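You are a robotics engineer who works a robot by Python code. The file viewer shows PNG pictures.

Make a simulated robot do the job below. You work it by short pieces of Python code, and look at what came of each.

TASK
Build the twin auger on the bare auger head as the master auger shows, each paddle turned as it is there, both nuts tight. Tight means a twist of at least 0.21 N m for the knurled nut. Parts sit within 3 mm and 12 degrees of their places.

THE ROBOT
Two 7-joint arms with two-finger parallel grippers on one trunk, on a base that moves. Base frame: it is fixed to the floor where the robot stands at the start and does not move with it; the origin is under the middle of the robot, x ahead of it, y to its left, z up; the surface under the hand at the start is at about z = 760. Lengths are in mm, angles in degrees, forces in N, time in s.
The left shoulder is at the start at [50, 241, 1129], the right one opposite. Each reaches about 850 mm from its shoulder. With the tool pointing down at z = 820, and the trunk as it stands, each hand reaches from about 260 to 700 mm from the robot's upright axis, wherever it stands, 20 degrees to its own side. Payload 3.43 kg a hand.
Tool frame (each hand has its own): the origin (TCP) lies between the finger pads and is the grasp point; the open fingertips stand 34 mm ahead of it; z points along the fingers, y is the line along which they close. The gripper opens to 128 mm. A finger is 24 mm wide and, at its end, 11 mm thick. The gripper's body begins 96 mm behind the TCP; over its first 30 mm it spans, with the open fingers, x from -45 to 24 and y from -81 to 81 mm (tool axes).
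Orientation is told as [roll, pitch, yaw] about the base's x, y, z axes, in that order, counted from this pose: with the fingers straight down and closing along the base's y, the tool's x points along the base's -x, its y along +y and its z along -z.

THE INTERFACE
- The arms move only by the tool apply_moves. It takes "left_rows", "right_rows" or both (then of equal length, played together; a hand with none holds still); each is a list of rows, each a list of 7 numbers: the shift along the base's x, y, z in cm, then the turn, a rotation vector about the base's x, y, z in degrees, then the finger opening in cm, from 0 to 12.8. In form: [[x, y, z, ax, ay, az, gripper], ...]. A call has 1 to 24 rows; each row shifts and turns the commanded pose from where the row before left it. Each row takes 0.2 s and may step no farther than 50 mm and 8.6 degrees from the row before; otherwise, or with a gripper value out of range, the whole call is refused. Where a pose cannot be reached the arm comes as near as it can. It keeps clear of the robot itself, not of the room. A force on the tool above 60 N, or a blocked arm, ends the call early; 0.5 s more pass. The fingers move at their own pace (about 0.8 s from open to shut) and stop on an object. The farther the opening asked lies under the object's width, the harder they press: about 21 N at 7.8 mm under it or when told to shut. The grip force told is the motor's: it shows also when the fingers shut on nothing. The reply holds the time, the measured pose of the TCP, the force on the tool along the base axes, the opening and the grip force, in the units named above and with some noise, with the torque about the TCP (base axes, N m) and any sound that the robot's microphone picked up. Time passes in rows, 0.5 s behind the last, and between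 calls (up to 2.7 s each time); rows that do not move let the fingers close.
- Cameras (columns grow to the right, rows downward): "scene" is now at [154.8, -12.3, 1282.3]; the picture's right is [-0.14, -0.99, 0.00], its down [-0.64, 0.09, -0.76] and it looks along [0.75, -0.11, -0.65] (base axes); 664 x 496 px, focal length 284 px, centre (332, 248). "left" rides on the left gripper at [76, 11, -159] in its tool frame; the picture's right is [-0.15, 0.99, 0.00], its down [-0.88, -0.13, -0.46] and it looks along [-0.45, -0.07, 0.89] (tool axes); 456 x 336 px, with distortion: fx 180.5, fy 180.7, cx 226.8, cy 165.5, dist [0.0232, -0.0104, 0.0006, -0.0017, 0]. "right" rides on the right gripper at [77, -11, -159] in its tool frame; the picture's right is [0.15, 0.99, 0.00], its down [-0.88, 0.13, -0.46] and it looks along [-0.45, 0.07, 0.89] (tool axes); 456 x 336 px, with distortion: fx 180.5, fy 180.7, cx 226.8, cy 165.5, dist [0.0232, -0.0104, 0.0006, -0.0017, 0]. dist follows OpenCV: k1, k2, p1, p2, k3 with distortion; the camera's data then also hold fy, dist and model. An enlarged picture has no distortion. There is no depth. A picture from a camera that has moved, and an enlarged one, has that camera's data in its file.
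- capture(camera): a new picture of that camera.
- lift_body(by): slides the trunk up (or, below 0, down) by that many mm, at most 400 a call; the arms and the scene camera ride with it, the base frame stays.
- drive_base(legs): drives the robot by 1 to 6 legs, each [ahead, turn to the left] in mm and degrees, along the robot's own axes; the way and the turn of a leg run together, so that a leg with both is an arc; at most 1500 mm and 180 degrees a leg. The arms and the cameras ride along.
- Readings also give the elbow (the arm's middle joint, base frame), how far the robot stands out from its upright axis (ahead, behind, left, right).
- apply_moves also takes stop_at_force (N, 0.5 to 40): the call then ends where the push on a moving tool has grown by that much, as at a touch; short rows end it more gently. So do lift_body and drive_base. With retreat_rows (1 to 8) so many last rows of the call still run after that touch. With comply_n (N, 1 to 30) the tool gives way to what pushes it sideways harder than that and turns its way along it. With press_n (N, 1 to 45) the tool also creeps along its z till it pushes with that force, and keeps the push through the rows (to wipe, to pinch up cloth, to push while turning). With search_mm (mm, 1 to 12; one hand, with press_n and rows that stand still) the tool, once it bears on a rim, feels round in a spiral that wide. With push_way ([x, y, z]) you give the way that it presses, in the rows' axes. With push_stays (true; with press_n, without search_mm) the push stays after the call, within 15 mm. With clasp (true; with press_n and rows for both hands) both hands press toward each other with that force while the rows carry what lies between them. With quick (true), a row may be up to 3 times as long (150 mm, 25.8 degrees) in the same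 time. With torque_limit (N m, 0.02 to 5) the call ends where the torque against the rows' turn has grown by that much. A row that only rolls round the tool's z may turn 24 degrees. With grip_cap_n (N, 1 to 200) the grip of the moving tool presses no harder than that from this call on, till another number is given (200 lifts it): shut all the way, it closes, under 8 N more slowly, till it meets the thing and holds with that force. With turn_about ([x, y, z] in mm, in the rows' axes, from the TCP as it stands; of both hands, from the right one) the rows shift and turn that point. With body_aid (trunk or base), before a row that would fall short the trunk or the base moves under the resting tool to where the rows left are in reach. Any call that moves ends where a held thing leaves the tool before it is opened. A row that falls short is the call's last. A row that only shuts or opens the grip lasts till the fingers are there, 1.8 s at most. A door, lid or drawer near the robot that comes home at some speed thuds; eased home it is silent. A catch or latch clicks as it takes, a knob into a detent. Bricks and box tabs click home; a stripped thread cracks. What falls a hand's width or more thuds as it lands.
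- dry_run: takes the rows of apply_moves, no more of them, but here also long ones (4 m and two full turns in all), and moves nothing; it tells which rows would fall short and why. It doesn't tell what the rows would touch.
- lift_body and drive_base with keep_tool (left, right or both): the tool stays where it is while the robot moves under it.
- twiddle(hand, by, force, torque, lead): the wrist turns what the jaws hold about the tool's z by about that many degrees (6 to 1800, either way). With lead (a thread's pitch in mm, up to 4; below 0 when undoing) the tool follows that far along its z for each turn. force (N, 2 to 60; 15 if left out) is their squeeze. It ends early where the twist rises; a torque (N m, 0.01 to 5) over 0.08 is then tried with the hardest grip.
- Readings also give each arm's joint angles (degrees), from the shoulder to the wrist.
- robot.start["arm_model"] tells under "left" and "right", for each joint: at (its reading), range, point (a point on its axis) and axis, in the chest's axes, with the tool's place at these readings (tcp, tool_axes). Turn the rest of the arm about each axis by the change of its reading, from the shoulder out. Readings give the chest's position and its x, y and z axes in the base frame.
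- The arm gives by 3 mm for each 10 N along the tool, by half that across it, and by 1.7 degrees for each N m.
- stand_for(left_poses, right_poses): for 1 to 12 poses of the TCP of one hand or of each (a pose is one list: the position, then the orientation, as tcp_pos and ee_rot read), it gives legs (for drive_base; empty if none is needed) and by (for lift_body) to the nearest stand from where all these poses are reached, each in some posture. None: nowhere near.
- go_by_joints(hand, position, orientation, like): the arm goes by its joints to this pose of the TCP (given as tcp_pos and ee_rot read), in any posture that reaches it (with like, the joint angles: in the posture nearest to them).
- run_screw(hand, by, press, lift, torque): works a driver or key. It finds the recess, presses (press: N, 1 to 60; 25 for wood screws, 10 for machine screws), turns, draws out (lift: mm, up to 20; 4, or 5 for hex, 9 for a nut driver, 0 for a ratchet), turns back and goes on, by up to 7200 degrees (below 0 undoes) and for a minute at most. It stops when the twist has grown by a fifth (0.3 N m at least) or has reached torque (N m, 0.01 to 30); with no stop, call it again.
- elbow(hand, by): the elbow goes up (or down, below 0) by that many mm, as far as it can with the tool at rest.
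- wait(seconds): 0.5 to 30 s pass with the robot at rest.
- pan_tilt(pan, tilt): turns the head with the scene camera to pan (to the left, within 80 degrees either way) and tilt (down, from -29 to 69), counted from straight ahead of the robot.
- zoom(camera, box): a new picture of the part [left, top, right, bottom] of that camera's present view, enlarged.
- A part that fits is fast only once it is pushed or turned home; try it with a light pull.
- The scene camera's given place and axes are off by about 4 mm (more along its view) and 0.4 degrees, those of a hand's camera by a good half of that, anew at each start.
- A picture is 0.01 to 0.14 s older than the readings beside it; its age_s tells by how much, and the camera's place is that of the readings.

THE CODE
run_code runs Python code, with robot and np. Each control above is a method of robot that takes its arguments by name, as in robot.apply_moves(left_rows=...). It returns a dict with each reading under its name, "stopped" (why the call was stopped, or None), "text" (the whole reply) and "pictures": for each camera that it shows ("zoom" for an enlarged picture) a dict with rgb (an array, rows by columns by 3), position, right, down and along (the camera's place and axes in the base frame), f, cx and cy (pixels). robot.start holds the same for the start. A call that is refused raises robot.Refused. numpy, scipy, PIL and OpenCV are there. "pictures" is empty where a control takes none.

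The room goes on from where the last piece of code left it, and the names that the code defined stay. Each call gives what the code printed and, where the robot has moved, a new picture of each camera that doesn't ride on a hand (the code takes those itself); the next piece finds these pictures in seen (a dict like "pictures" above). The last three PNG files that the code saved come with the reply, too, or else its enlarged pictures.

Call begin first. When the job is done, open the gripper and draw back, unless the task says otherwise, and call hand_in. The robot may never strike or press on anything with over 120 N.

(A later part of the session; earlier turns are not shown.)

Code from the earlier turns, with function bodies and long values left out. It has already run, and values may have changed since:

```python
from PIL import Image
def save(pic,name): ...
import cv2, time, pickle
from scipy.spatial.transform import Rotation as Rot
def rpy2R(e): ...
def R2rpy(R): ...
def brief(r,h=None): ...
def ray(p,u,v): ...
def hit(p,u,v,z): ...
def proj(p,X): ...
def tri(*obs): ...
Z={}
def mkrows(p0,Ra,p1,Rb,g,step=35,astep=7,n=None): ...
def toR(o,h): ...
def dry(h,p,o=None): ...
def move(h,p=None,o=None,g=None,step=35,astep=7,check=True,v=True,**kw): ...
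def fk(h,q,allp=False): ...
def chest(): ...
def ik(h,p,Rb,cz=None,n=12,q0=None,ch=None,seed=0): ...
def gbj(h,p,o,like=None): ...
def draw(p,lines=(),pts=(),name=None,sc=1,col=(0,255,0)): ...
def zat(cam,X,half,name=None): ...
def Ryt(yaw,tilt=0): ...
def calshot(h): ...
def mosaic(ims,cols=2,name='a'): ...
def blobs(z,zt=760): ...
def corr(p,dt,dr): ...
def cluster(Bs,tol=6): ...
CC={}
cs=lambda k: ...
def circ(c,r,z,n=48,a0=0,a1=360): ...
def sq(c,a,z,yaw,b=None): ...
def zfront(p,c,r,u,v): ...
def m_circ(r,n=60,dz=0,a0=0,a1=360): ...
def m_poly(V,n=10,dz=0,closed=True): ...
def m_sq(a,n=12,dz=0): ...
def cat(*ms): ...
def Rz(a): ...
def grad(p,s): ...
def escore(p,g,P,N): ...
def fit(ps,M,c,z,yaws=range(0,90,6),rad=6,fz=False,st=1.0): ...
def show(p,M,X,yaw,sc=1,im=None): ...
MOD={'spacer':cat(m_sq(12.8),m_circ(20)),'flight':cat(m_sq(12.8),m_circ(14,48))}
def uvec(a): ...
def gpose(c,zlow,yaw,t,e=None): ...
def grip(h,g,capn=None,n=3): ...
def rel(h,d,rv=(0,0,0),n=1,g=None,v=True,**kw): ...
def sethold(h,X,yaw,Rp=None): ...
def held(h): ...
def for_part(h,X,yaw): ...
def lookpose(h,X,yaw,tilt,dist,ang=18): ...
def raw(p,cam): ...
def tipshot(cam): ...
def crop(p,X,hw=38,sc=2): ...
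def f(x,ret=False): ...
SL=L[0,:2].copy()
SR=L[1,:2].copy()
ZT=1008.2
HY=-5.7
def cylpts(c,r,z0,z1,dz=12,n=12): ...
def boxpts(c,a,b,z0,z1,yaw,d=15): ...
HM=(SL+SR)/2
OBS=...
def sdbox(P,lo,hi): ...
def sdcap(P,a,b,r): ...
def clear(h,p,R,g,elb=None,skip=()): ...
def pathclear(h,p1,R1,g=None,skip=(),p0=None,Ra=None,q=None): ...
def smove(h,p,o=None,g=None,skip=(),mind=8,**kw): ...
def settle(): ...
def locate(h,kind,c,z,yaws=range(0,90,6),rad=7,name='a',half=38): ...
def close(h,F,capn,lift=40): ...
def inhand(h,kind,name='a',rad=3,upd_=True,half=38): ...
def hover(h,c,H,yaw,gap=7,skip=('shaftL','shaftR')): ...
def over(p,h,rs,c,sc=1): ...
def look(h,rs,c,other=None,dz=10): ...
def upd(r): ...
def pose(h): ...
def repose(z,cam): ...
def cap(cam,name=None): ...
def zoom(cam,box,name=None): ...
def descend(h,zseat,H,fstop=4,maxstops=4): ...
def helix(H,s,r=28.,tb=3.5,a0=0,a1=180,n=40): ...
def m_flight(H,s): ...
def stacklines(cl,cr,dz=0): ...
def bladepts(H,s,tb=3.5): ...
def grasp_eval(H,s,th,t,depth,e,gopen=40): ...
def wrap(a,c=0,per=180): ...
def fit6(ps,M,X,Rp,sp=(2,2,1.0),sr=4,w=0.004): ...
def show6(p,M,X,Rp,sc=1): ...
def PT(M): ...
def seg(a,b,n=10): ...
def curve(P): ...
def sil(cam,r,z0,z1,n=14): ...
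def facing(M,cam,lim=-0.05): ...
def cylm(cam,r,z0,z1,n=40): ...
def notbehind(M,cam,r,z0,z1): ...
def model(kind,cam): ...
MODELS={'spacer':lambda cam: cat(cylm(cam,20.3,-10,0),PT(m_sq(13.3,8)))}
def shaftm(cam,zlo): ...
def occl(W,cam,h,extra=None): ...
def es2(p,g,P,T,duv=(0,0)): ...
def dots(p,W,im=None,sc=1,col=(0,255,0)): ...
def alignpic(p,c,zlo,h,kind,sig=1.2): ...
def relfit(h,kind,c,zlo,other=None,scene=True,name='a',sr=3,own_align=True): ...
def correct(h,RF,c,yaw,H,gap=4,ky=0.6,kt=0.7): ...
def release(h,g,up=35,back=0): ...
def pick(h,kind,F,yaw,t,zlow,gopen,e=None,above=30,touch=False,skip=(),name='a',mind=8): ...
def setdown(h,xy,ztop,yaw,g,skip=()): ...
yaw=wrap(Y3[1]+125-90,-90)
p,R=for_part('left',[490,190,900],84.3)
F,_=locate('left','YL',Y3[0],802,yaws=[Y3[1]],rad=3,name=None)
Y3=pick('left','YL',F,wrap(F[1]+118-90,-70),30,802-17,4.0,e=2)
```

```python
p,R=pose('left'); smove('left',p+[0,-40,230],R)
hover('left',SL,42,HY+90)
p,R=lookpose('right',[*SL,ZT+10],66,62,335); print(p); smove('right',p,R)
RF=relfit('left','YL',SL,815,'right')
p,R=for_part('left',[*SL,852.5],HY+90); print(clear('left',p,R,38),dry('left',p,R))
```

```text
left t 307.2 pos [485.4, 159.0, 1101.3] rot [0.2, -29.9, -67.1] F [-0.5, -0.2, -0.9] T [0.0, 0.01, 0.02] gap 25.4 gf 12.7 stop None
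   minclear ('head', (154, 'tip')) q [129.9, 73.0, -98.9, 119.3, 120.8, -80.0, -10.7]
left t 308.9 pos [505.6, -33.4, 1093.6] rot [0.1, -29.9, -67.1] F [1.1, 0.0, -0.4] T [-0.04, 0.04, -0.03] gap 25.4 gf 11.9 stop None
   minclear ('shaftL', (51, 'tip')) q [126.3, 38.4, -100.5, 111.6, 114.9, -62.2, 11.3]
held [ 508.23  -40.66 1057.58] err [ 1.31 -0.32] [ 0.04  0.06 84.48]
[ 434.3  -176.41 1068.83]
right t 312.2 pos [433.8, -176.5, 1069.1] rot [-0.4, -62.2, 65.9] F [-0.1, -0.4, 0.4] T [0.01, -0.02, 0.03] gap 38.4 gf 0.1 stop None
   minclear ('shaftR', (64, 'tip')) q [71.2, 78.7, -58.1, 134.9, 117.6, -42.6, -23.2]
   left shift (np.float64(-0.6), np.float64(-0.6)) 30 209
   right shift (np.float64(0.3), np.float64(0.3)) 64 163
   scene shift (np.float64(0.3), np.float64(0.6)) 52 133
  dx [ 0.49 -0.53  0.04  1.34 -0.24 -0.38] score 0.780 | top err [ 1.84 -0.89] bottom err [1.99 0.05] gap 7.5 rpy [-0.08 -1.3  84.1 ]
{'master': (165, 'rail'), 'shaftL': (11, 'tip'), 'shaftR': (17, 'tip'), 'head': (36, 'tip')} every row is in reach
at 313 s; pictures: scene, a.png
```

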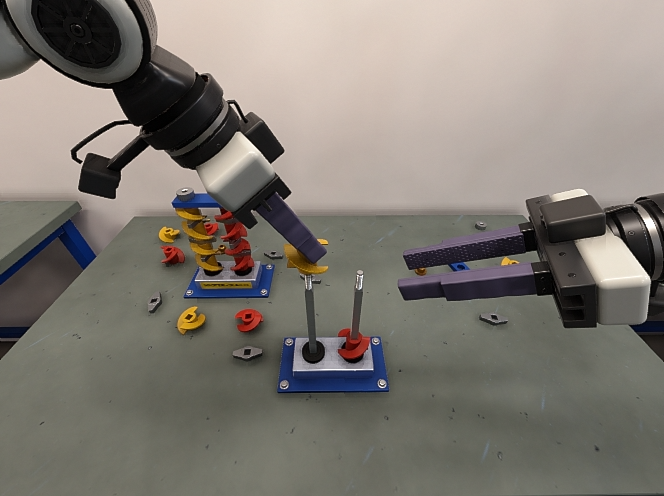

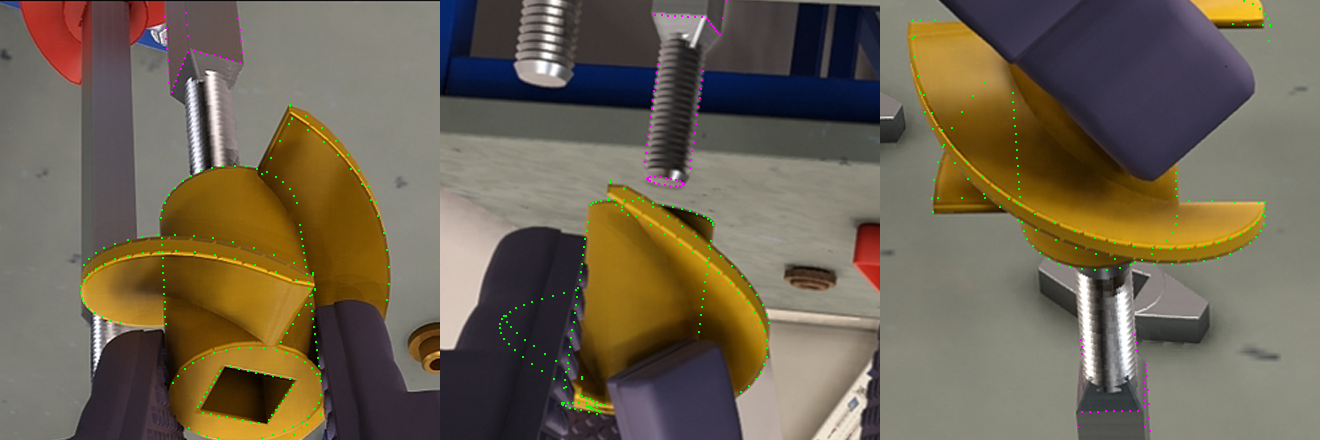

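```python
correct('left',RF,SL,HY+90,42)
ok=descend('left',852.5,42); print(ok)
if ok:
    release('left',3.8)
    p,R=pose('left'); smove('left',p+[-30,80,60],R,mind=3)
    OBS['shaftL']=np.vstack([cylpts(SL,8,800,1008,n=8),cylpts(SL,29,810,853)])
draw(zat('scene',[*HM,880],70),stacklines(SL,SR)[0:2]+stacklines(SL,SR)[8:10],name='a');
```

```text
top 1030.0 bottom 988.0 [506.76 -39.76] F [0.2, 0.9, 0.7] 
  top 1008.1 bottom 966.1 [506.91 -40.21] F [-0.2, 0.4, 0.0] 
  top 961.8 bottom 919.8 [507.2  -39.61] F [-0.3, 0.0, 0.3] 
  top 915.6 bottom 873.6 [506.22 -40.1 ] F [-1.4, -0.1, 0.4] 
  top 870.3 bottom 828.3 [506.51 -40.77] F [0.4, -0.3, 0.9] 
  top 859.8 bottom 817.8 [506.63 -39.77] F [-0.3, 1.0, -0.1] 
  top 852.0 bottom 810.0 [506.47 -39.28] F [-1.3, 0.2, 0.9] STOP
True
left t 331.1 pos [502.7, -31.2, 870.7] rot [-0.3, -30.7, -66.3] F [-0.6, 1.0, -0.4] T [0.0, 0.01, -0.02] gap 38.7 gf 0.0 stop None
left t 332.9 pos [502.6, -30.4, 905.7] rot [-0.3, -30.7, -66.3] F [-0.6, -0.5, 0.3] T [-0.02, 0.02, 0.02] gap 38.7 gf 0.1 stop None
left t 334.0 pos [473.2, 49.2, 965.8] rot [-0.5, -30.9, -66.2] F [-0.8, 0.6, 0.1] T [0.02, 0.0, 0.01] gap 38.7 gf 0.1 stop None
   minclear ('shaftL', (11, 'tip')) q [120.4, 58.1, -114.5, 132.4, 97.1, -50.6, 12.0]
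at 334 s; pictures: scene, a.png
```

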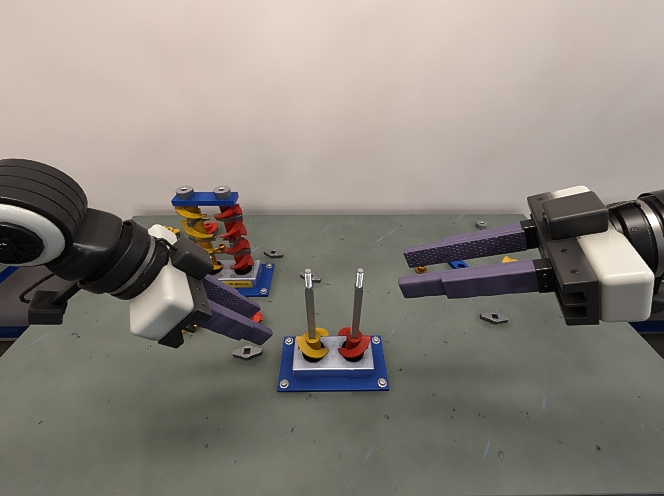

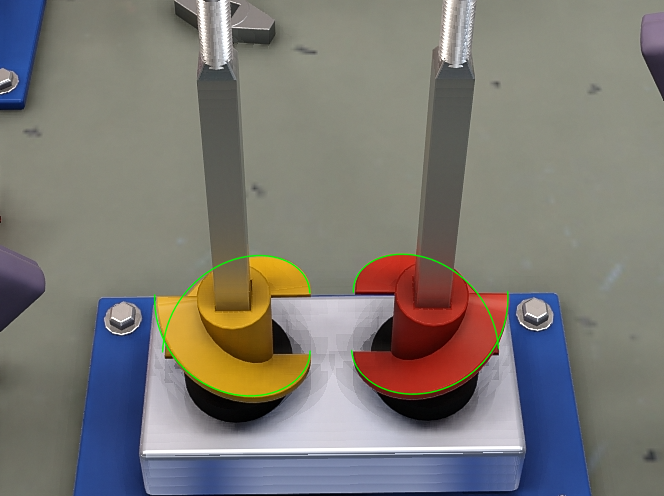

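```python
smove('right',[470,-300,1070],Ryt(60,35),g=12)
smove('left',[540,95,900],Ryt(-60,0),g=8)
settle(); za=zat('left',[540,88,772],38)
def ortho(p,c,z,half=40,res=0.16,yaw=0):
    n=int(2*half/res); g=(np.arange(n)+.5)*res-half; A,B=np.meshgrid(g,g)
    W=np.stack([-B.ravel(),-A.ravel(),0*A.ravel()],1)@Rz(yaw).T+[c[0],c[1],z]; uv=(proj(p,W)-.5).astype(np.float32).reshape(n,n,2)
    im=cv2.remap(p['rgb'],uv[...,0],uv[...,1],cv2.INTER_CUBIC)
    for k in range(-int(half//10),int(half//10)+1):
        for j in range(-int(half//10),int(half//10)+1):
            cv2.drawMarker(im,(int(n/2+k*10/res),int(n/2+j*10/res)),(0,255,0),cv2.MARKER_CROSS,5,1)
    return im
F=fit(za,cat(m_sq(13.3),m_circ(13.1,48)),[540,88],772,rad=5); print(F); P2=F
Image.fromarray(ortho(za,F[0],772,yaw=F[1])).save('a.png')
```

```text
right t 335.2 pos [468.8, -300.6, 1071.5] rot [-0.3, -35.2, 60.0] F [0.0, -0.1, -0.4] T [0.02, 0.0, -0.02] gap 119.5 gf 0.0 stop None
   minclear ('shaftR', (68, 'tip')) q [87.2, 72.3, -59.3, 114.9, 113.6, -82.5, -19.0]
left t 336.7 pos [540.1, 94.6, 901.1] rot [-0.1, 0.4, -60.0] F [-0.4, 0.6, -0.1] T [0.0, 0.0, 0.02] gap 79.4 gf 0.0 stop None
   minclear ('shaftL', (54, 'body')) q [115.0, 35.4, -120.3, 103.9, 107.0, -71.6, 6.4]
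(array([538.57,  89.67, 772.  ]), np.float64(87.90422586601821), np.float64(1.464))
at 337 s; pictures: scene, a.png
```

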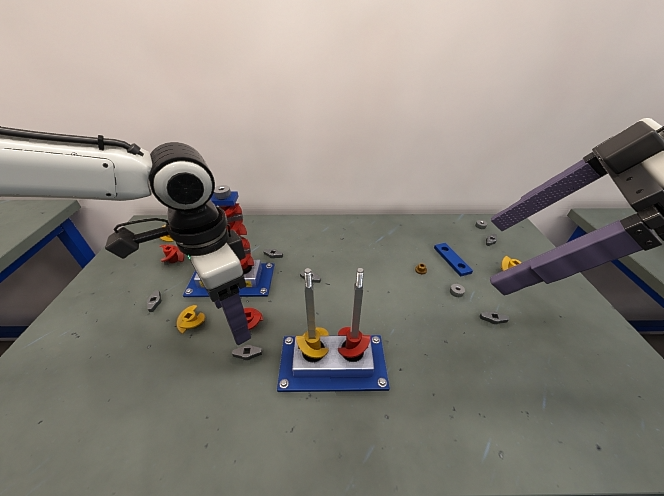

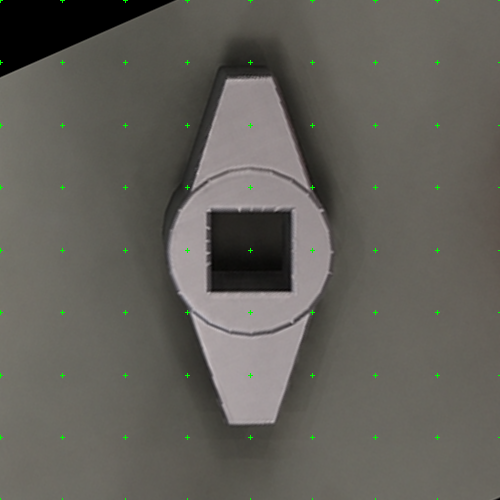

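```python
ARM=[[9.5,9.2],[27.8,3.7],[27.8,-3.7],[9.5,-9.2]]
MOD['paddle']=cat(m_sq(13.3),m_circ(13.1,36),m_poly(ARM,7,closed=False),m_poly(-np.array(ARM),7,closed=False))
def paddlem(cam):
    ms=[cylm(cam,13.1,-12,0,30)]
    if cam[2]>10: ms.append(PT(m_sq(13.3,8)))
    for s in (1,-1):
        A=s*np.array(ARM)
        for i in range(3):
            a,b=A[i],A[i+1]; d=b-a; n=np.array([-d[1],d[0]]); n*=np.sign(n@((a+b)/2-[s*18,0]))
            fac=n@(cam[:2]-a)>0; k=4 if i==1 else 8
            if fac or cam[2]>0: ms.append(seg([*a,-.2],[*b,-.2],k))
            if fac or cam[2]<-12: ms.append(seg([*a,-11.8],[*b,-11.8],k))
            if fac and i==1: ms+=[seg([*a,0],[*a,-12],5),seg([*b,0],[*b,-12],5)]
        for a in A[1:3]:
            if s*(cam[0]-a[0])<=0 and np.sign(a[1])*(cam[1]-a[1])>0: ms.append(seg([*a,0],[*a,-12],5))
    M=notbehind(cat(*ms),cam,13.1,-12,0); P=M[0]; d=cam-P; d/=np.linalg.norm(d,axis=1)[:,None]; bad=np.zeros(len(P),bool)
    for s in np.arange(1.5,50,1.5):
        Q=P+s*d; bad|=(np.abs(Q[:,0])<27.4)&(np.abs(Q[:,1])<11.7-.3*np.abs(Q[:,0]))&(Q[:,2]<-.5)&(Q[:,2]>-11.5)
    return M[0][~bad],M[1][~bad]
MODELS['paddle']=paddlem
P2=fit(za,MOD['paddle'],P2[0],772,yaws=[P2[1]],rad=1); print(P2)
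yaw=P2[1]-90; p,R=gpose(P2[0],760.5,yaw,30,5); print(dry('left',p,R),clear('left',p,R,70))
P2=pick('left','paddle',P2,yaw,30,760.5,7.0,e=5,touch=True)
close('left',P2,14,lift=50)
inhand('left','paddle');
```

```text
(array([538.61,  89.63, 772.  ]), np.float64(88.09228579455294), np.float64(1.501))
every row is in reach {'master': (126, 'tip'), 'shaftL': (39, 'rail'), 'shaftR': (98, 'rail'), 'head': (12, 'finger')}
left t 339.5 pos [529.1, 90.0, 837.0] rot [-0.3, -30.1, -1.9] F [-0.3, -0.5, 0.8] T [0.0, 0.01, -0.02] gap 70.6 gf 0.1 stop None
   minclear ('head', (31, 'tip')) q [104.0, 38.5, -124.7, 129.5, 49.4, -68.6, 107.3]
  refit [-0.19 -1.87  0.  ] 0.7203816948753712 0.906
left t 343.7 pos [526.5, 88.3, 795.7] rot [-0.1, -29.9, -2.0] F [-0.8, -0.3, -0.1] T [0.0, -0.08, -0.06] gap 70.6 gf 0.0 stop None
  zlow 760.5
left t 346.1 pos [526.8, 88.2, 795.9] rot [-0.3, -29.9, -2.1] F [0.1, -0.4, -0.7] T [0.01, -0.02, 0.0] gap 55.7 gf 12.5 stop None
left t 348.2 pos [527.0, 88.3, 844.7] rot [0.0, -30.0, -2.1] F [0.1, -0.4, -1.5] T [0.0, 0.02, 0.0] gap 55.7 gf 12.1 stop None
inhand shift (base) [ 0.45 -0.49  0.  ] tool [-0.41 -0.47  0.24] dyaw -1.6368286725321184 score 0.984
at 349 s; pictures: scene, a.png
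```

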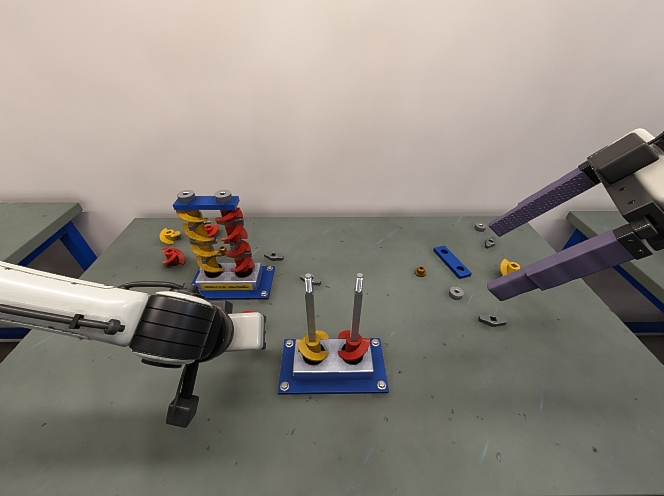

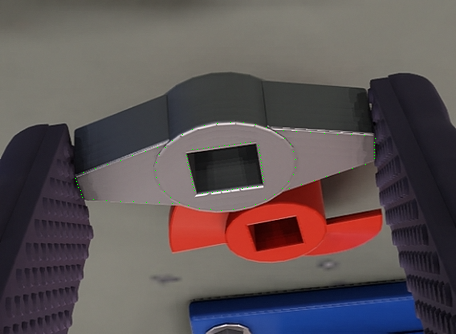

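```python
def observe(h,c,yaw=None,dist=335,tilt=62):
    if yaw is None: yaw=66 if h=='right' else -74
    p,R=lookpose(h,[*c,ZT+10],yaw,tilt,dist); smove(h,p,R,g=12.8)
p,R=pose('left'); smove('left',p+[10,10,230],R)
hover('left',SL,12,HY)
observe('right',SL)
RF=relfit('left','paddle',SL,860,'right')
p,R=for_part('left',[*SL,864.5],HY); print(clear('left',p,R,68),dry('left',p,R))
```

```text
left t 350.5 pos [537.9, 98.6, 1076.5] rot [0.0, -30.0, -2.1] F [0.5, 0.1, -0.7] T [-0.01, 0.01, 0.01] gap 55.7 gf 12.4 stop None
   minclear ('shaftL', (42, 'rail')) q [128.3, 45.6, -100.9, 122.9, 91.9, -84.6, 80.0]
left t 353.8 pos [508.3, -26.7, 1069.2] rot [0.1, -30.0, -94.9] F [0.6, -0.3, -1.6] T [-0.02, -0.04, -0.04] gap 55.7 gf 12.3 stop None
   minclear ('shaftL', (33, 'tip')) q [107.9, 39.1, -86.1, 102.7, 118.8, -73.9, -23.5]
held [ 506.92  -41.15 1027.46] err [-0.   -0.81] [ 0.01  0.02 -5.96]
right t 357.1 pos [434.4, -175.1, 1068.5] rot [0.5, -61.8, 65.7] F [-0.6, 0.6, -0.6] T [0.0, 0.01, 0.0] gap 127.9 gf 0.0 stop None
   minclear ('shaftR', (69, 'tip')) q [74.0, 78.3, -60.3, 134.2, 118.9, -43.4, -23.5]
   left shift (np.float64(-0.15), np.float64(-0.0)) 45 131
   right shift (np.float64(1.2), np.float64(-0.0)) 76 134
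   scene shift (np.float64(0.15), np.float64(0.6)) 52 62
  dx [-0.07 -0.81 -0.82 -0.34 -0.39  1.67] score 1.032 | top err [-0.29 -1.28] bottom err [-0.2  -1.34] gap 6.5 rpy [-0.25 -0.45 -4.31]
{'master': (128, 'rail'), 'shaftL': (6, 'tip'), 'shaftR': (39, 'tip'), 'head': (53, 'tip')} every row is in reach
at 358 s; pictures: scene, a.png
```

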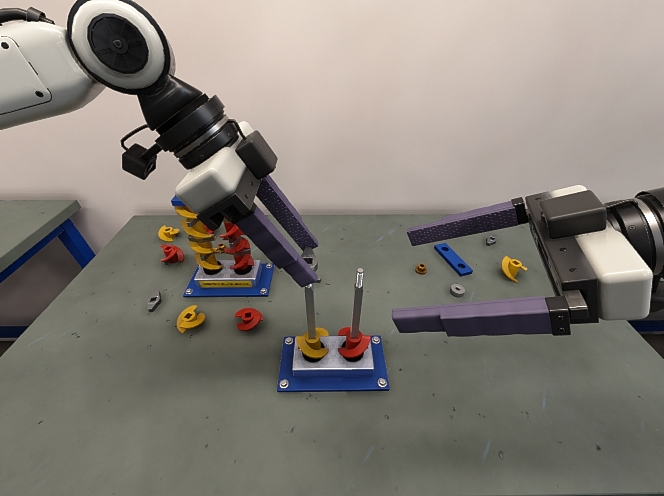

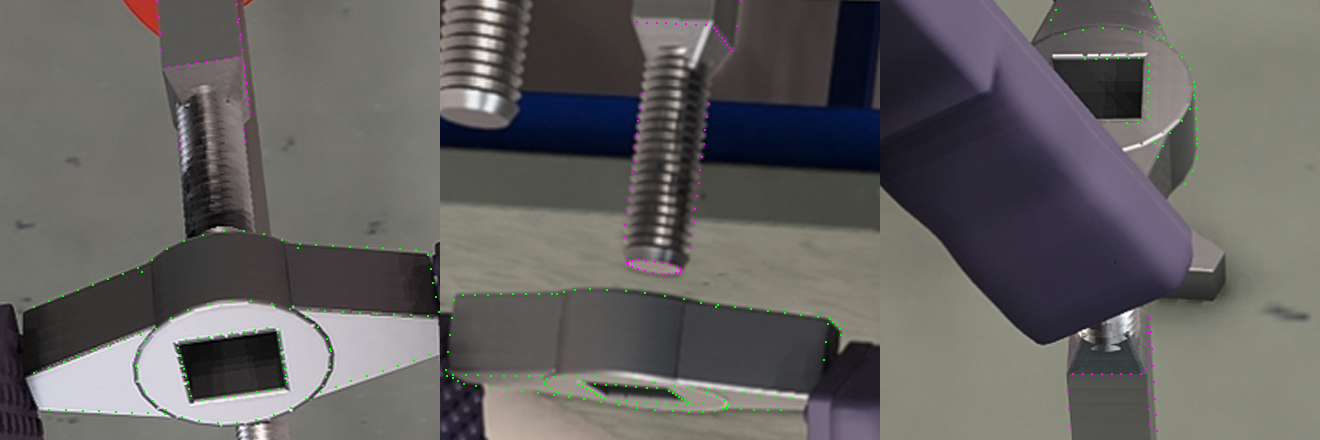

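```python
def setstack(c,ztop): OBS['shaftL' if c is SL else 'shaftR']=np.vstack([cylpts(c,8,800,1008,n=8),cylpts(c,29,810,ztop)])
correct('left',RF,SL,HY,12)
ok=descend('left',864.5,12); print(ok)
if ok:
    release('left',6.8)
    p,R=pose('left'); smove('left',p+[5,90,70],R,mind=3); setstack(SL,865)
    smove('right',[500,-330,1040],Ryt(60,20))
    smove('right',[562,-431,890],Ryt(40,0),g=8)
    F,za=locate('right','paddle',[559,-427],772,yaws=range(0,180,6),rad=9); P6=F
```

```text
top 1000.6 bottom 988.6 [507.6  -39.77] F [0.1, 0.0, -0.3] 
  top 975.3 bottom 963.3 [507.07 -40.09] F [-0.4, -2.9, 0.9] 
  top 930.5 bottom 918.5 [506.51 -40.26] F [-1.1, -3.3, -0.2] 
  top 884.3 bottom 872.3 [507.23 -40.42] F [0.3, -2.6, 0.0] 
  top 873.0 bottom 861.0 [506.99 -39.97] F [0.4, -2.8, 0.1] 
  top 862.7 bottom 850.7 [506.91 -39.86] F [-0.3, 0.5, 0.2] STOP
True
left t 373.2 pos [509.6, -26.4, 888.0] rot [-0.5, -29.9, -95.6] F [0.5, 0.6, 0.0] T [0.01, 0.0, 0.0] gap 67.4 gf 0.1 stop None
left t 375.1 pos [510.0, -25.3, 922.8] rot [-0.5, -29.9, -95.5] F [-0.4, 0.0, 0.8] T [0.03, -0.03, 0.02] gap 67.4 gf 0.0 stop None
left t 376.3 pos [513.6, 64.7, 993.5] rot [-0.6, -30.0, -95.6] F [-0.4, -0.9, 0.3] T [0.0, -0.01, 0.0] gap 67.4 gf 0.1 stop None
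   minclear ('shaftL', (25, 'finger')) q [100.3, 55.5, -89.3, 109.5, 116.6, -72.4, -36.9]
right t 378.1 pos [501.2, -329.9, 1040.5] rot [0.1, -20.0, 60.2] F [0.0, 0.6, -0.9] T [0.01, -0.01, 0.03] gap 127.9 gf 0.0 stop None
   minclear ('shaftR', (69, 'tip')) q [88.7, 61.6, -63.5, 104.4, 103.6, -96.0, -20.2]
right t 379.9 pos [563.0, -431.2, 889.4] rot [-0.1, -0.1, 40.0] F [0.4, 0.1, -0.5] T [-0.03, -0.01, 0.01] gap 79.9 gf 0.0 stop None
   minclear ('shaftR', (162, 'tip')) q [82.6, 52.4, -78.8, 81.1, 84.6, -94.4, -18.0]
fit (array([ 564.32, -437.71,  772.  ]), np.float64(73.72369808159907), np.float64(1.272))
at 380 s; pictures: scene, a.png
```

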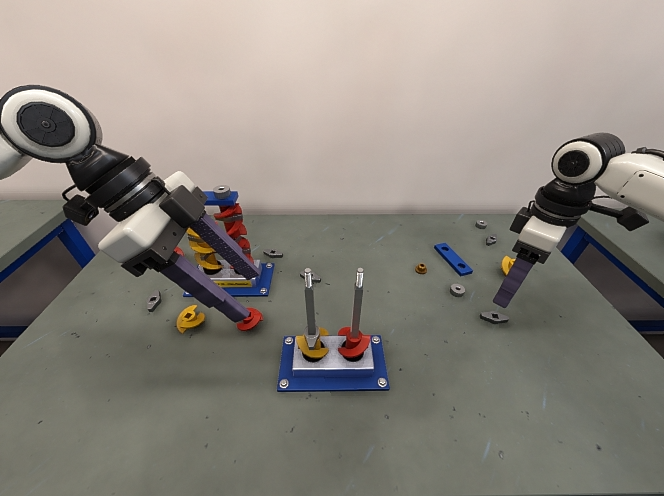

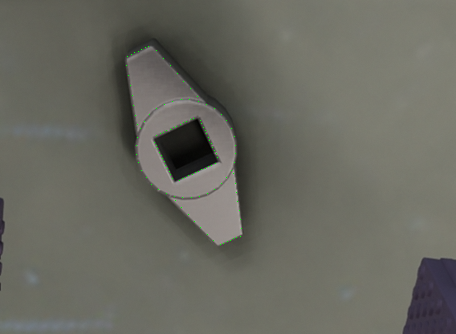

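```python
P6=pick('right','paddle',P6,P6[1],30,760.5,4.2,e=3,touch=True)
close('right',P6,14,lift=50)
inhand('right','paddle',name=None)
p,R=pose('right'); smove('right',p+[-20,100,230],R)
hover('right',SR,12,HY+90)
smove('left',[490,110,1070],Ryt(-85,45))
observe('left',SR,yaw=-76)
RF=relfit('right','paddle',SR,860,'left')
p,R=for_part('right',[*SR,864.5],HY+90); print(clear('right',p,R,40),dry('right',p,R))
```

```text
right t 382.2 pos [561.1, -447.0, 837.4] rot [-0.2, -30.1, 73.8] F [0.2, -0.8, -0.4] T [0.0, -0.01, 0.01] gap 43.5 gf 0.0 stop None
   minclear ('head', (219, 'tip')) q [65.8, 60.8, -68.2, 70.1, 108.1, -78.0, -76.4]
  refit [-0.89 -1.3   0.  ] -0.08320818123185347 1.281
right t 386.1 pos [562.4, -447.2, 796.7] rot [0.3, -29.9, 73.5] F [0.2, 0.2, 0.2] T [-0.05, 0.0, 0.02] gap 42.7 gf 0.1 stop None
  zlow 761.4
right t 388.5 pos [560.2, -448.0, 797.2] rot [0.2, -29.9, 73.5] F [0.3, -0.6, 0.3] T [0.01, -0.03, 0.04] gap 25.7 gf 12.0 stop None
right t 390.5 pos [561.6, -448.9, 846.0] rot [0.3, -29.9, 73.5] F [-0.4, -0.2, -0.5] T [-0.03, -0.02, -0.01] gap 25.7 gf 12.1 stop None
inhand shift (base) [-0.73 -0.22  0.  ] tool [ 0.36  0.64 -0.21] dyaw -0.09634510230699789 score 1.179
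right t 393.1 pos [541.8, -347.3, 1077.1] rot [0.3, -29.9, 73.5] F [0.0, -0.2, 0.2] T [0.04, 0.0, 0.04] gap 25.7 gf 12.6 stop None
   minclear ('shaftR', (202, 'tip')) q [89.7, 57.0, -61.2, 85.5, 110.8, -98.4, -44.3]
right t 394.9 pos [500.0, -120.7, 1069.7] rot [0.1, -29.8, 84.4] F [-0.5, -0.2, -0.9] T [0.01, -0.02, 0.0] gap 25.7 gf 12.1 stop None
   minclear ('shaftR', (27, 'tip')) q [92.8, 36.1, -65.9, 101.3, 109.3, -87.1, -21.0]
held [ 500.13 -112.57 1027.69] err [ 0.31 -0.77] [-0.16  0.13 84.46]
left t 397.9 pos [490.2, 110.9, 1071.8] rot [0.2, -44.8, -85.3] F [-0.2, 1.5, 0.2] T [0.02, -0.01, 0.0] gap 67.4 gf 0.1 stop None
   minclear ('shaftL', (76, 'tip')) q [101.4, 73.9, -80.3, 117.5, 127.1, -68.9, -34.4]
left t 399.0 pos [451.8, 36.1, 1068.5] rot [0.0, -61.9, -75.7] F [-0.4, 0.9, 0.5] T [0.0, -0.06, 0.0] gap 128.0 gf 0.1 stop None
   minclear ('shaftL', (69, 'tip')) q [94.6, 79.1, -81.7, 137.8, 115.0, -37.4, -16.7]
   right shift (np.float64(-0.15), np.float64(-0.0)) 44 142
   left shift (np.float64(-0.0), np.float64(0.3)) 76 104
   scene shift (np.float64(-0.0), np.float64(0.6)) 57 45
  dx [ 0.02  0.81 -0.58  0.32 -1.25 -0.15] score 1.064 | top err [0.32 0.07] bottom err [0.61 0.11] gap 6.9 rpy [-1.37 -0.31 84.32]
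{'master': (230, 'tip'), 'shaftL': (28, 'tip'), 'shaftR': (1, 'tip'), 'head': (54, 'tip')} every row is in reach
at 399 s; pictures: scene, a.png
```

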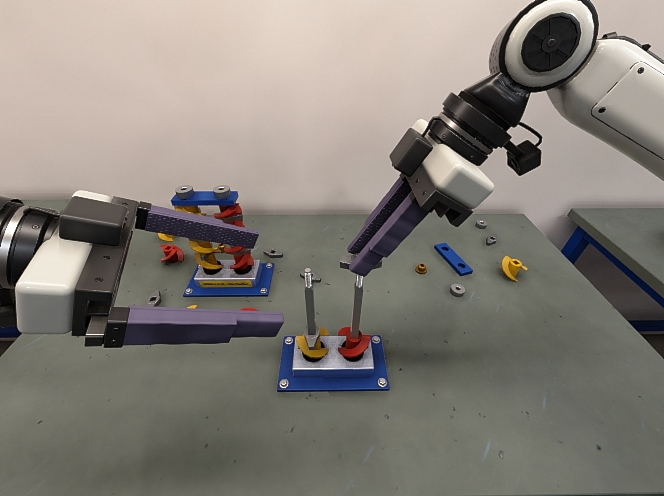

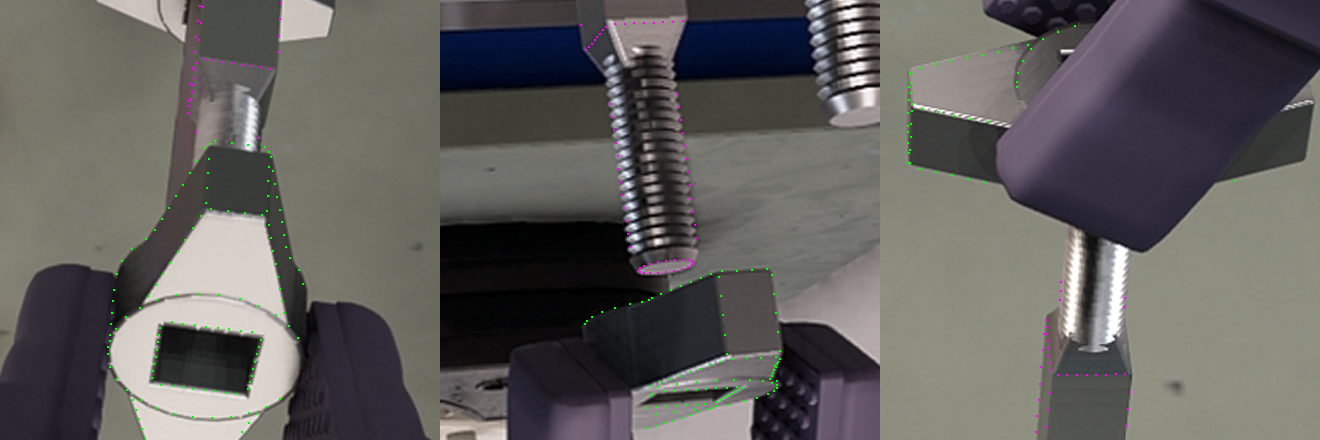

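```python
correct('right',RF,SR,HY+90,12,kt=0.4)
ok=descend('right',864.5,12); print(ok)
if ok:
    release('right',4.0)
    p,R=pose('right'); smove('right',p+[-8,-90,70],R,mind=3); setstack(SR,865)
    smove('right',[470,-290,1070],Ryt(66,45),g=12.8)
    smove('left',[560,200,1000],Ryt(-40,15))
    smove('left',[622,218,880],Ryt(-6,0),g=7)
    y2=hit(corr(Z['y2_0'],*CC['left']),216,186,786); print(y2)
    F,za=locate('left','YS',y2,786,yaws=range(0,180,6),rad=4); Y2=F
```

```text
top 999.6 bottom 987.6 [ 500.57 -110.97] F [-0.4, -0.4, -0.6] 
  top 975.5 bottom 963.5 [ 499.63 -111.79] F [0.1, -0.4, -0.4] 
  top 929.6 bottom 917.6 [ 499.37 -111.3 ] F [0.0, 0.1, -0.4] 
  top 884.3 bottom 872.3 [ 499.91 -111.5 ] F [-0.7, -0.4, -0.7] 
  top 872.4 bottom 860.4 [ 499.6  -111.24] F [0.1, 0.3, -0.8] 
  top 863.1 bottom 851.1 [ 500.29 -111.75] F [-0.1, -0.1, -0.2] STOP
True
right t 415.0 pos [500.5, -122.0, 887.6] rot [0.7, -30.1, 83.8] F [-0.2, -1.2, -0.1] T [-0.01, -0.01, 0.01] gap 39.7 gf 0.1 stop None
right t 416.8 pos [499.6, -122.1, 923.9] rot [0.7, -30.1, 84.0] F [-0.3, -0.4, 0.1] T [0.02, -0.02, 0.02] gap 39.7 gf 0.1 stop None
right t 418.2 pos [490.5, -213.5, 994.2] rot [0.7, -30.2, 84.0] F [-0.1, 0.0, 0.0] T [0.0, -0.02, 0.04] gap 39.7 gf 0.2 stop None
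   minclear ('shaftR', (11, 'finger')) q [79.5, 52.9, -63.7, 108.0, 107.3, -84.4, -34.4]
right t 419.4 pos [472.1, -289.1, 1069.6] rot [0.3, -45.1, 65.9] F [-0.1, -1.4, -0.1] T [-0.02, -0.02, -0.02] gap 127.7 gf 0.0 stop None
   minclear ('shaftR', (90, 'tip')) q [75.2, 75.7, -53.1, 114.6, 120.3, -73.4, -32.0]
left t 421.7 pos [560.0, 200.8, 998.5] rot [0.0, -14.9, -40.1] F [-0.3, 0.0, -0.7] T [-0.01, 0.02, 0.05] gap 128.0 gf 0.1 stop None
   minclear ('shaftL', (70, 'tip')) q [102.4, 65.2, -87.4, 111.7, 96.6, -86.4, 13.4]
left t 423.3 pos [623.5, 217.7, 881.7] rot [0.2, 0.1, -6.1] F [0.8, -0.3, 0.0] T [0.01, -0.03, -0.02] gap 86.2 gf 0.1 stop None
   minclear ('master', (55, 'body')) q [92.8, 49.1, -97.0, 86.0, 92.2, -85.5, 36.7]
[626.33 215.58 786.  ]
fit (array([626.32, 216.83, 786.  ]), np.float64(154.19575862435153), np.float64(1.116))
at 424 s; pictures: scene, a.png
```

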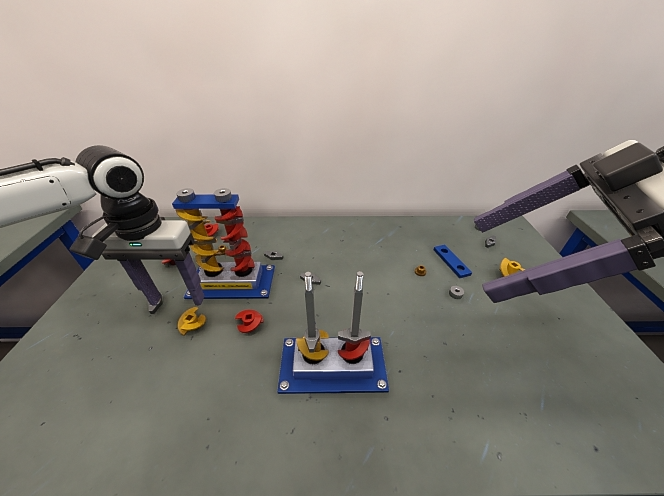

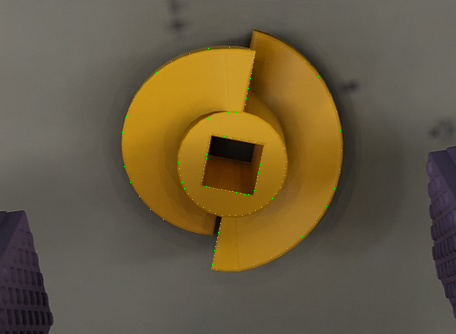

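```python
yaw=wrap(Y2[1]+127-90,-30); print(yaw)
Y2=pick('left','YS',Y2,yaw,0,786-8,3.8)
close('left',Y2,14,lift=50)
inhand('left','YS',name='b')
p,R=pose('left'); smove('left',p+[-40,0,215],R)
hover('left',SL,26,HY+90)
observe('right',SL)
RF=relfit('left','YS',SL,870,'right')
p,R=for_part('left',[*SL,889.5],HY+90); print(clear('left',p,R,38),dry('left',p,R))
```

```text
11.195758624351527
left t 425.0 pos [626.4, 217.4, 850.0] rot [0.2, -0.1, 11.5] F [-0.4, 0.4, 0.7] T [-0.02, 0.0, -0.04] gap 38.3 gf 0.1 stop None
   minclear ('master', (40, 'body')) q [89.5, 48.1, -98.4, 84.5, 90.4, -81.3, 54.0]
  refit [ 0.16 -0.95  0.  ] -0.030515037775103337 0.917
left t 428.9 pos [626.2, 216.6, 811.7] rot [0.1, 0.0, 11.3] F [0.2, 0.6, -0.3] T [0.0, 0.01, -0.01] gap 38.3 gf 0.1 stop None
  zlow 777.5
left t 431.1 pos [626.1, 216.6, 811.7] rot [0.1, 0.0, 11.3] F [-0.5, 0.3, -0.3] T [-0.03, -0.01, 0.02] gap 26.2 gf 12.2 stop None
left t 433.0 pos [627.6, 216.2, 860.5] rot [0.1, -0.1, 11.3] F [-0.3, 0.4, -0.5] T [-0.02, -0.01, -0.01] gap 26.2 gf 12.1 stop None
inhand shift (base) [-0.07 -0.89  0.  ] tool [ 0.25 -0.86 -0.  ] dyaw -0.05418430871296209 score 0.831
left t 435.4 pos [585.5, 216.2, 1076.9] rot [0.1, 0.0, 11.3] F [0.2, 0.2, -0.6] T [0.01, 0.0, 0.02] gap 26.2 gf 12.2 stop None
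   minclear ('master', (40, 'body')) q [113.4, 48.7, -90.6, 86.3, 104.7, -107.9, 57.3]
left t 437.8 pos [510.3, -39.3, 1083.7] rot [0.4, -0.3, -58.7] F [-0.2, 0.3, -0.3] T [-0.04, -0.01, -0.02] gap 26.2 gf 12.2 stop None
   minclear ('shaftL', (42, 'tip')) q [113.6, 15.8, -86.1, 85.7, 111.8, -101.4, 20.2]
held [ 506.21  -40.57 1041.25] err [-0.71 -0.23] [ 0.28  0.08 84.1 ]
right t 440.9 pos [433.2, -176.7, 1070.0] rot [-0.1, -62.1, 65.8] F [0.2, 0.5, -0.3] T [-0.02, 0.01, -0.02] gap 127.7 gf 0.0 stop None
   minclear ('shaftR', (69, 'tip')) q [67.4, 78.1, -53.6, 135.0, 116.7, -43.9, -22.0]
   left shift None 1 175
   right shift (np.float64(-0.15), np.float64(1.5)) 71 152
   scene shift (np.float64(0.3), np.float64(0.6)) 54 135
  dx [ 0.52 -0.14 -0.77  0.5  -0.8   1.05] score 0.710 | top err [-0.19 -0.4 ] bottom err [ 0.04 -0.2 ] gap 6.3 rpy [-0.47 -0.5  85.15]
{'master': (169, 'rail'), 'shaftL': (3, 'rail'), 'shaftR': (19, 'body'), 'head': (81, 'tip')} every row is in reach
at 441 s; pictures: scene, b.png, a.png
```

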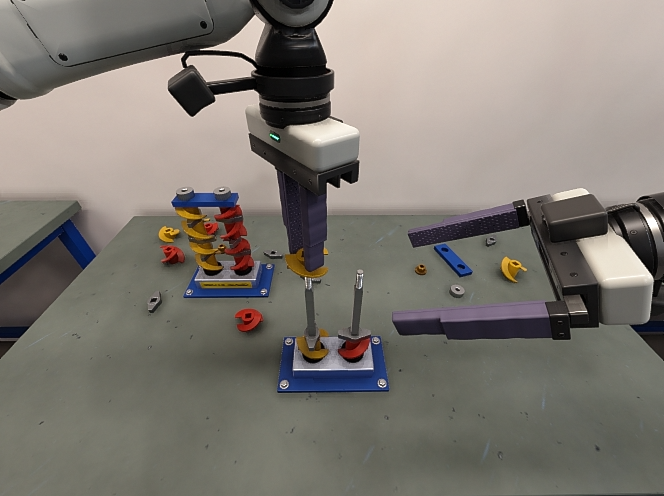

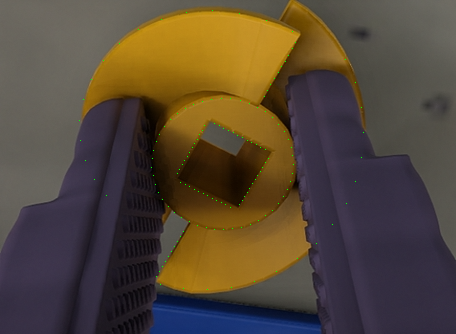

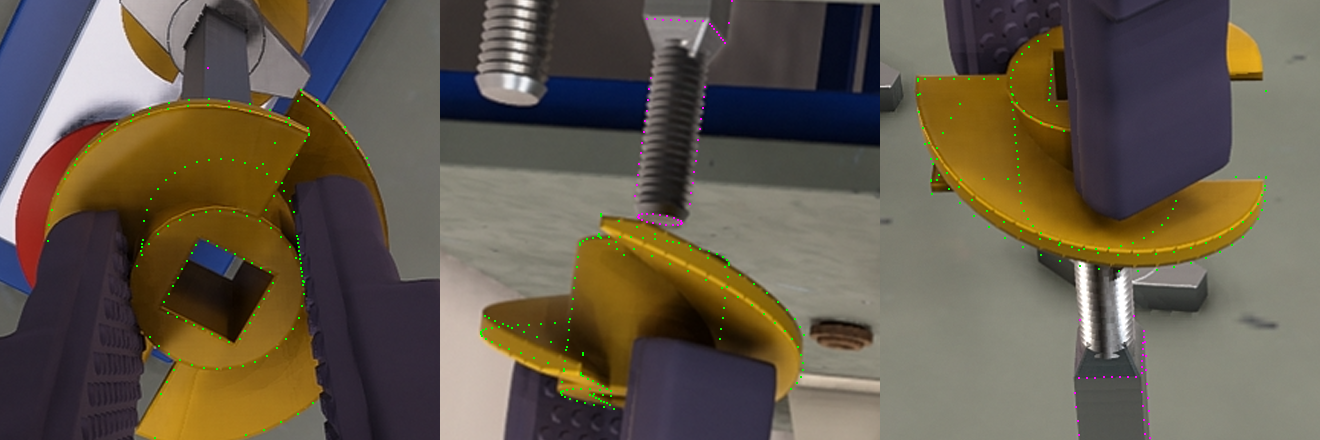

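```python
correct('left',RF,SL,HY+90,26,kt=0.4)
ok=descend('left',889.5,26); print(ok)
if ok:
    release('left',3.8)
    p,R=pose('left'); smove('left',p+[0,0,115],R,mind=3); setstack(SL,891)
    smove('left',[600,90,1050],Ryt(-20,0))
    smove('left',[612,91,880],Ryt(-6,0),g=7)
    F,za=locate('left','RS',[613.9,91.2],786,yaws=range(0,180,6),rad=4); R2_=F
```

```text
top 1013.8 bottom 987.8 [506.94 -40.24] F [0.9, 0.8, -0.2] 
  top 989.8 bottom 963.8 [506.75 -40.05] F [-0.1, -0.3, -0.2] 
  top 944.8 bottom 918.8 [506.64 -40.59] F [-1.0, -1.0, -0.4] 
  top 898.6 bottom 872.6 [507.48 -40.31] F [-0.2, -0.5, -0.8] 
  top 889.5 bottom 863.5 [506.96 -40.3 ] F [0.0, 0.3, 0.2] STOP
True
left t 455.9 pos [507.5, -39.6, 915.5] rot [0.0, 0.1, -58.6] F [-0.3, -0.3, 0.9] T [-0.01, 0.01, 0.01] gap 37.7 gf 0.0 stop None
left t 457.6 pos [506.8, -39.7, 949.3] rot [-0.1, 0.0, -58.6] F [0.2, 0.1, 0.4] T [0.0, 0.0, 0.0] gap 37.7 gf 0.1 stop None
left t 459.0 pos [507.3, -40.6, 1065.5] rot [-0.1, 0.1, -58.6] F [-0.1, -0.2, 0.8] T [-0.03, -0.01, 0.03] gap 37.7 gf 0.0 stop None
   minclear ('shaftL', (11, 'finger')) q [111.7, 16.2, -86.1, 87.3, 110.8, -100.5, 21.3]
left t 460.7 pos [600.3, 91.1, 1048.6] rot [-0.2, 0.2, -20.0] F [-1.0, -0.4, 0.1] T [-0.02, 0.01, -0.01] gap 37.7 gf 0.0 stop None
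   minclear ('shaftL', (19, 'tip')) q [111.4, 31.3, -93.5, 80.2, 107.1, -100.6, 35.9]
left t 462.2 pos [610.4, 89.7, 880.2] rot [0.3, -0.3, -6.2] F [-0.7, -0.3, -0.8] T [0.01, -0.04, 0.01] gap 70.0 gf 0.1 stop None
   minclear ('master', (52, 'body')) q [96.3, 32.7, -100.9, 85.3, 95.6, -83.2, 51.6]
fit (array([613.61,  90.94, 786.  ]), np.float64(92.91076474210489), np.float64(1.001))
at 463 s; pictures: scene, a.png
```

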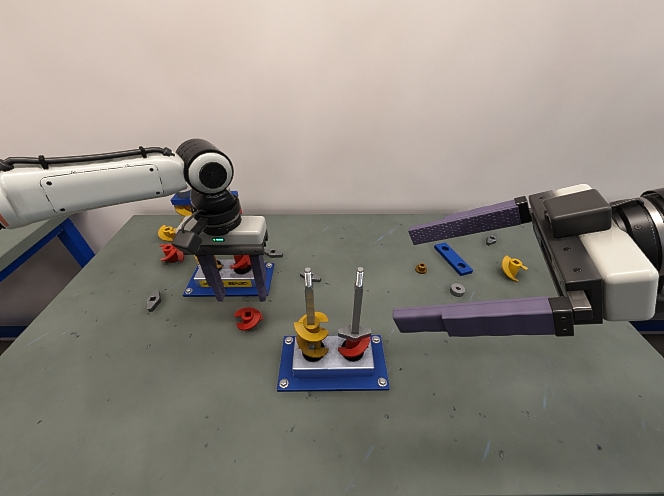

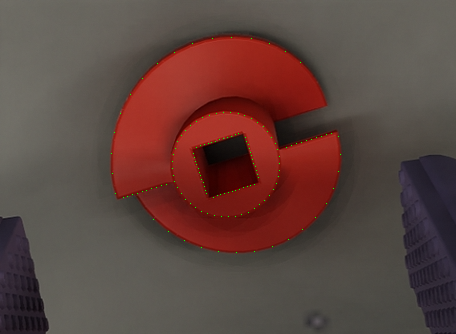

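```python
observe('right',SR,yaw=70,dist=345)
yaw=wrap(R2_[1]-127-90,-100); print(yaw)
R2_=pick('left','RS',R2_,yaw,0,786-8,3.8)
close('left',R2_,14,lift=50)
inhand('left','RS',name='b')
p,R=pose('left'); smove('left',p+[-10,0,225],R)
hover('left',SR,26,HY+90)
RF=relfit('left','RS',SR,870,'right')
p,R=for_part('left',[*SR,889.5],HY+90); print(clear('left',p,R,38),dry('left',p,R))
```

```text
right t 463.7 pos [432.7, -262.0, 1069.8] rot [0.0, -62.2, 69.8] F [0.4, -0.7, -0.2] T [-0.01, -0.02, -0.03] gap 127.7 gf 0.0 stop None
   minclear ('shaftR', (71, 'tip')) q [64.8, 89.0, -53.1, 123.1, 141.5, -55.0, -52.6]
-124.08923525789511
left t 467.4 pos [615.2, 91.7, 850.1] rot [0.0, 0.1, -124.2] F [0.2, 0.7, -0.2] T [-0.02, 0.01, -0.01] gap 38.2 gf 0.0 stop None
   minclear ('master', (16, 'rail')) q [91.6, 32.5, -99.6, 83.7, 92.3, -81.6, -67.1]
  refit [0.94 1.2  0.  ] -1.1884931149089795 0.96
left t 471.1 pos [616.1, 92.4, 811.5] rot [0.2, -0.3, -124.5] F [0.1, 0.8, -0.4] T [0.01, 0.02, 0.03] gap 38.2 gf 0.1 stop None
  zlow 777.2
left t 473.3 pos [614.7, 92.6, 811.8] rot [0.3, -0.3, -124.5] F [-0.2, -1.4, -0.2] T [-0.03, 0.0, 0.01] gap 25.9 gf 12.2 stop None
left t 475.4 pos [616.3, 93.2, 861.5] rot [0.3, -0.3, -124.5] F [-0.3, -0.5, -0.2] T [-0.03, 0.01, 0.0] gap 25.9 gf 11.8 stop None
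inhand shift (base) [-0.72 -0.06  0.  ] tool [-0.45 -0.56  0.  ] dyaw 0.1827573063134338 score 0.963
left t 477.7 pos [604.3, 93.9, 1086.3] rot [0.3, -0.3, -124.5] F [0.3, -0.1, 0.0] T [-0.01, -0.03, -0.01] gap 25.9 gf 11.9 stop None
   minclear ('master', (23, 'cam')) q [113.5, 29.6, -90.8, 75.2, 107.6, -105.1, -70.5]
left t 479.6 pos [502.8, -111.6, 1085.0] rot [0.4, -0.3, -131.7] F [-0.2, 0.1, -0.6] T [-0.06, -0.02, -0.02] gap 25.9 gf 11.9 stop None
   minclear ('shaftL', (43, 'tip')) q [114.6, 2.9, -86.3, 73.5, 112.5, -100.8, -52.0]
held [ 499.38 -112.57 1041.64] err [-0.44 -0.77] [-0.12 -0.43 84.19]
   left shift None 2 180
   right shift (np.float64(-0.3), np.float64(-0.3)) 73 190
   scene shift (np.float64(-0.0), np.float64(0.9)) 54 135
  dx [ 0.1   0.06 -0.15 -0.23 -0.05  0.33] score 0.823 | top err [-0.33 -0.74] bottom err [-0.24 -0.65] gap 7.3 rpy [-0.19 -0.21 84.52]
{'master': (200, 'cam'), 'shaftL': (18, 'tip'), 'shaftR': (3, 'rail'), 'head': (81, 'tip')} every row is in reach
at 482 s; pictures: scene, b.png, a.png
```

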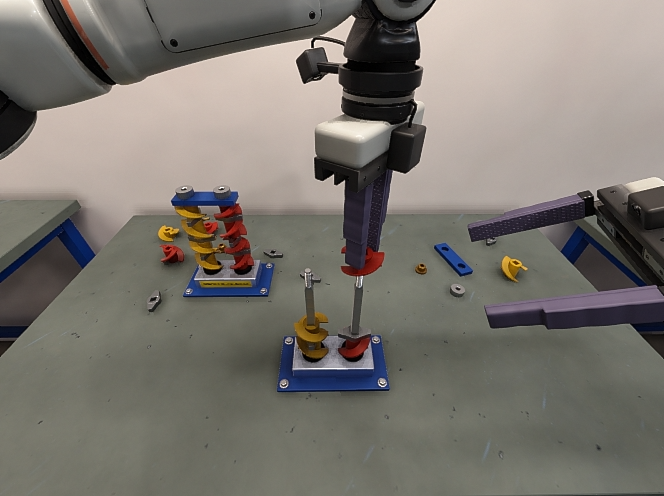

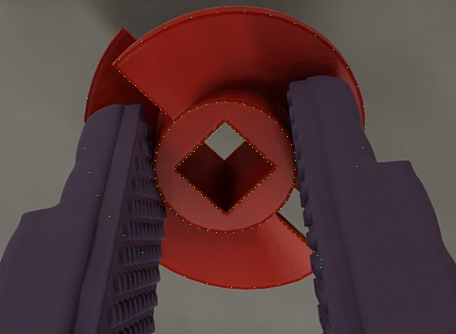

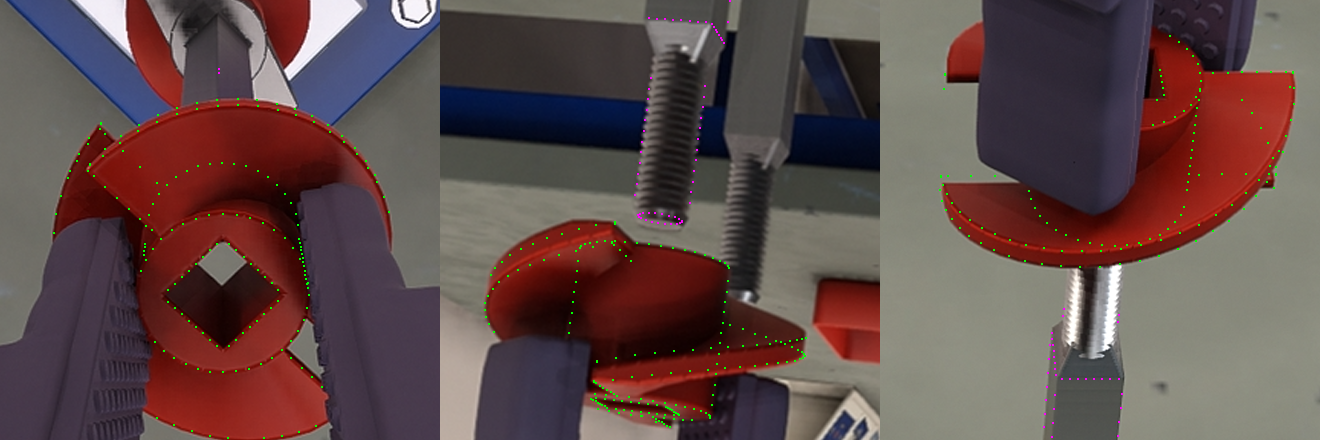

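```python
correct('left',RF,SR,HY+90,26,kt=0.4)
ok=descend('left',889.5,26); print(ok)
if ok:
    release('left',3.8)
    p,R=pose('left'); smove('left',p+[0,0,125],R,mind=3); setstack(SR,891)
    smove('left',[580,280,1070],Ryt(-40,0))
    smove('left',[680,315,880],Ryt(-10,0),g=7)
    p1=hit(cs('sm'),40,470,772); print(p1)
    F,za=locate('left','paddle',[686,316],772,yaws=range(0,180,6),rad=9); P1_=F
```

```text
top 1014.2 bottom 988.2 [ 498.81 -111.46] F [-0.1, 0.0, -0.7] 
  top 990.3 bottom 964.3 [ 499.25 -112.49] F [0.2, -0.3, -0.1] 
  top 944.2 bottom 918.2 [ 499.46 -112.21] F [0.6, -0.3, 0.4] 
  top 899.3 bottom 873.3 [ 499.58 -111.66] F [-0.7, -0.8, -0.4] 
  top 889.4 bottom 863.4 [ 499.19 -111.95] F [0.4, -0.4, -0.3] STOP
True
left t 496.1 pos [500.5, -112.4, 915.3] rot [0.3, -0.3, -132.3] F [-0.2, 0.0, 0.8] T [0.01, -0.02, -0.01] gap 38.2 gf 0.1 stop None
left t 497.9 pos [499.5, -111.7, 950.9] rot [0.3, -0.3, -132.3] F [-0.2, -0.3, -0.4] T [0.03, 0.03, -0.01] gap 38.2 gf 0.0 stop None
left t 499.2 pos [499.2, -111.5, 1075.5] rot [0.3, -0.3, -132.3] F [1.0, 0.2, 0.2] T [0.03, 0.02, 0.0] gap 38.2 gf 0.2 stop None
   minclear ('shaftR', (11, 'finger')) q [114.2, 3.4, -87.0, 75.0, 112.5, -99.6, -51.9]
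left t 502.4 pos [581.7, 280.9, 1067.8] rot [-0.1, -0.2, -39.7] F [-0.5, -0.2, -0.3] T [0.02, -0.01, 0.0] gap 38.2 gf 0.1 stop None
   minclear ('shaftL', (33, 'tip')) q [119.7, 56.5, -99.3, 86.3, 105.6, -106.3, -2.9]
left t 504.2 pos [681.3, 313.0, 879.7] rot [-0.1, 0.2, -10.6] F [0.4, -0.6, 0.8] T [0.0, -0.01, 0.0] gap 69.8 gf 0.2 stop None
   minclear ('master', (34, 'body')) q [97.4, 47.4, -105.8, 63.0, 99.3, -83.3, 9.8]
[696.73 309.82 772.  ]
fit (array([694.27, 314.8 , 772.  ]), np.float64(3.1415746107984415), np.float64(1.165))
at 505 s; pictures: scene, a.png
```

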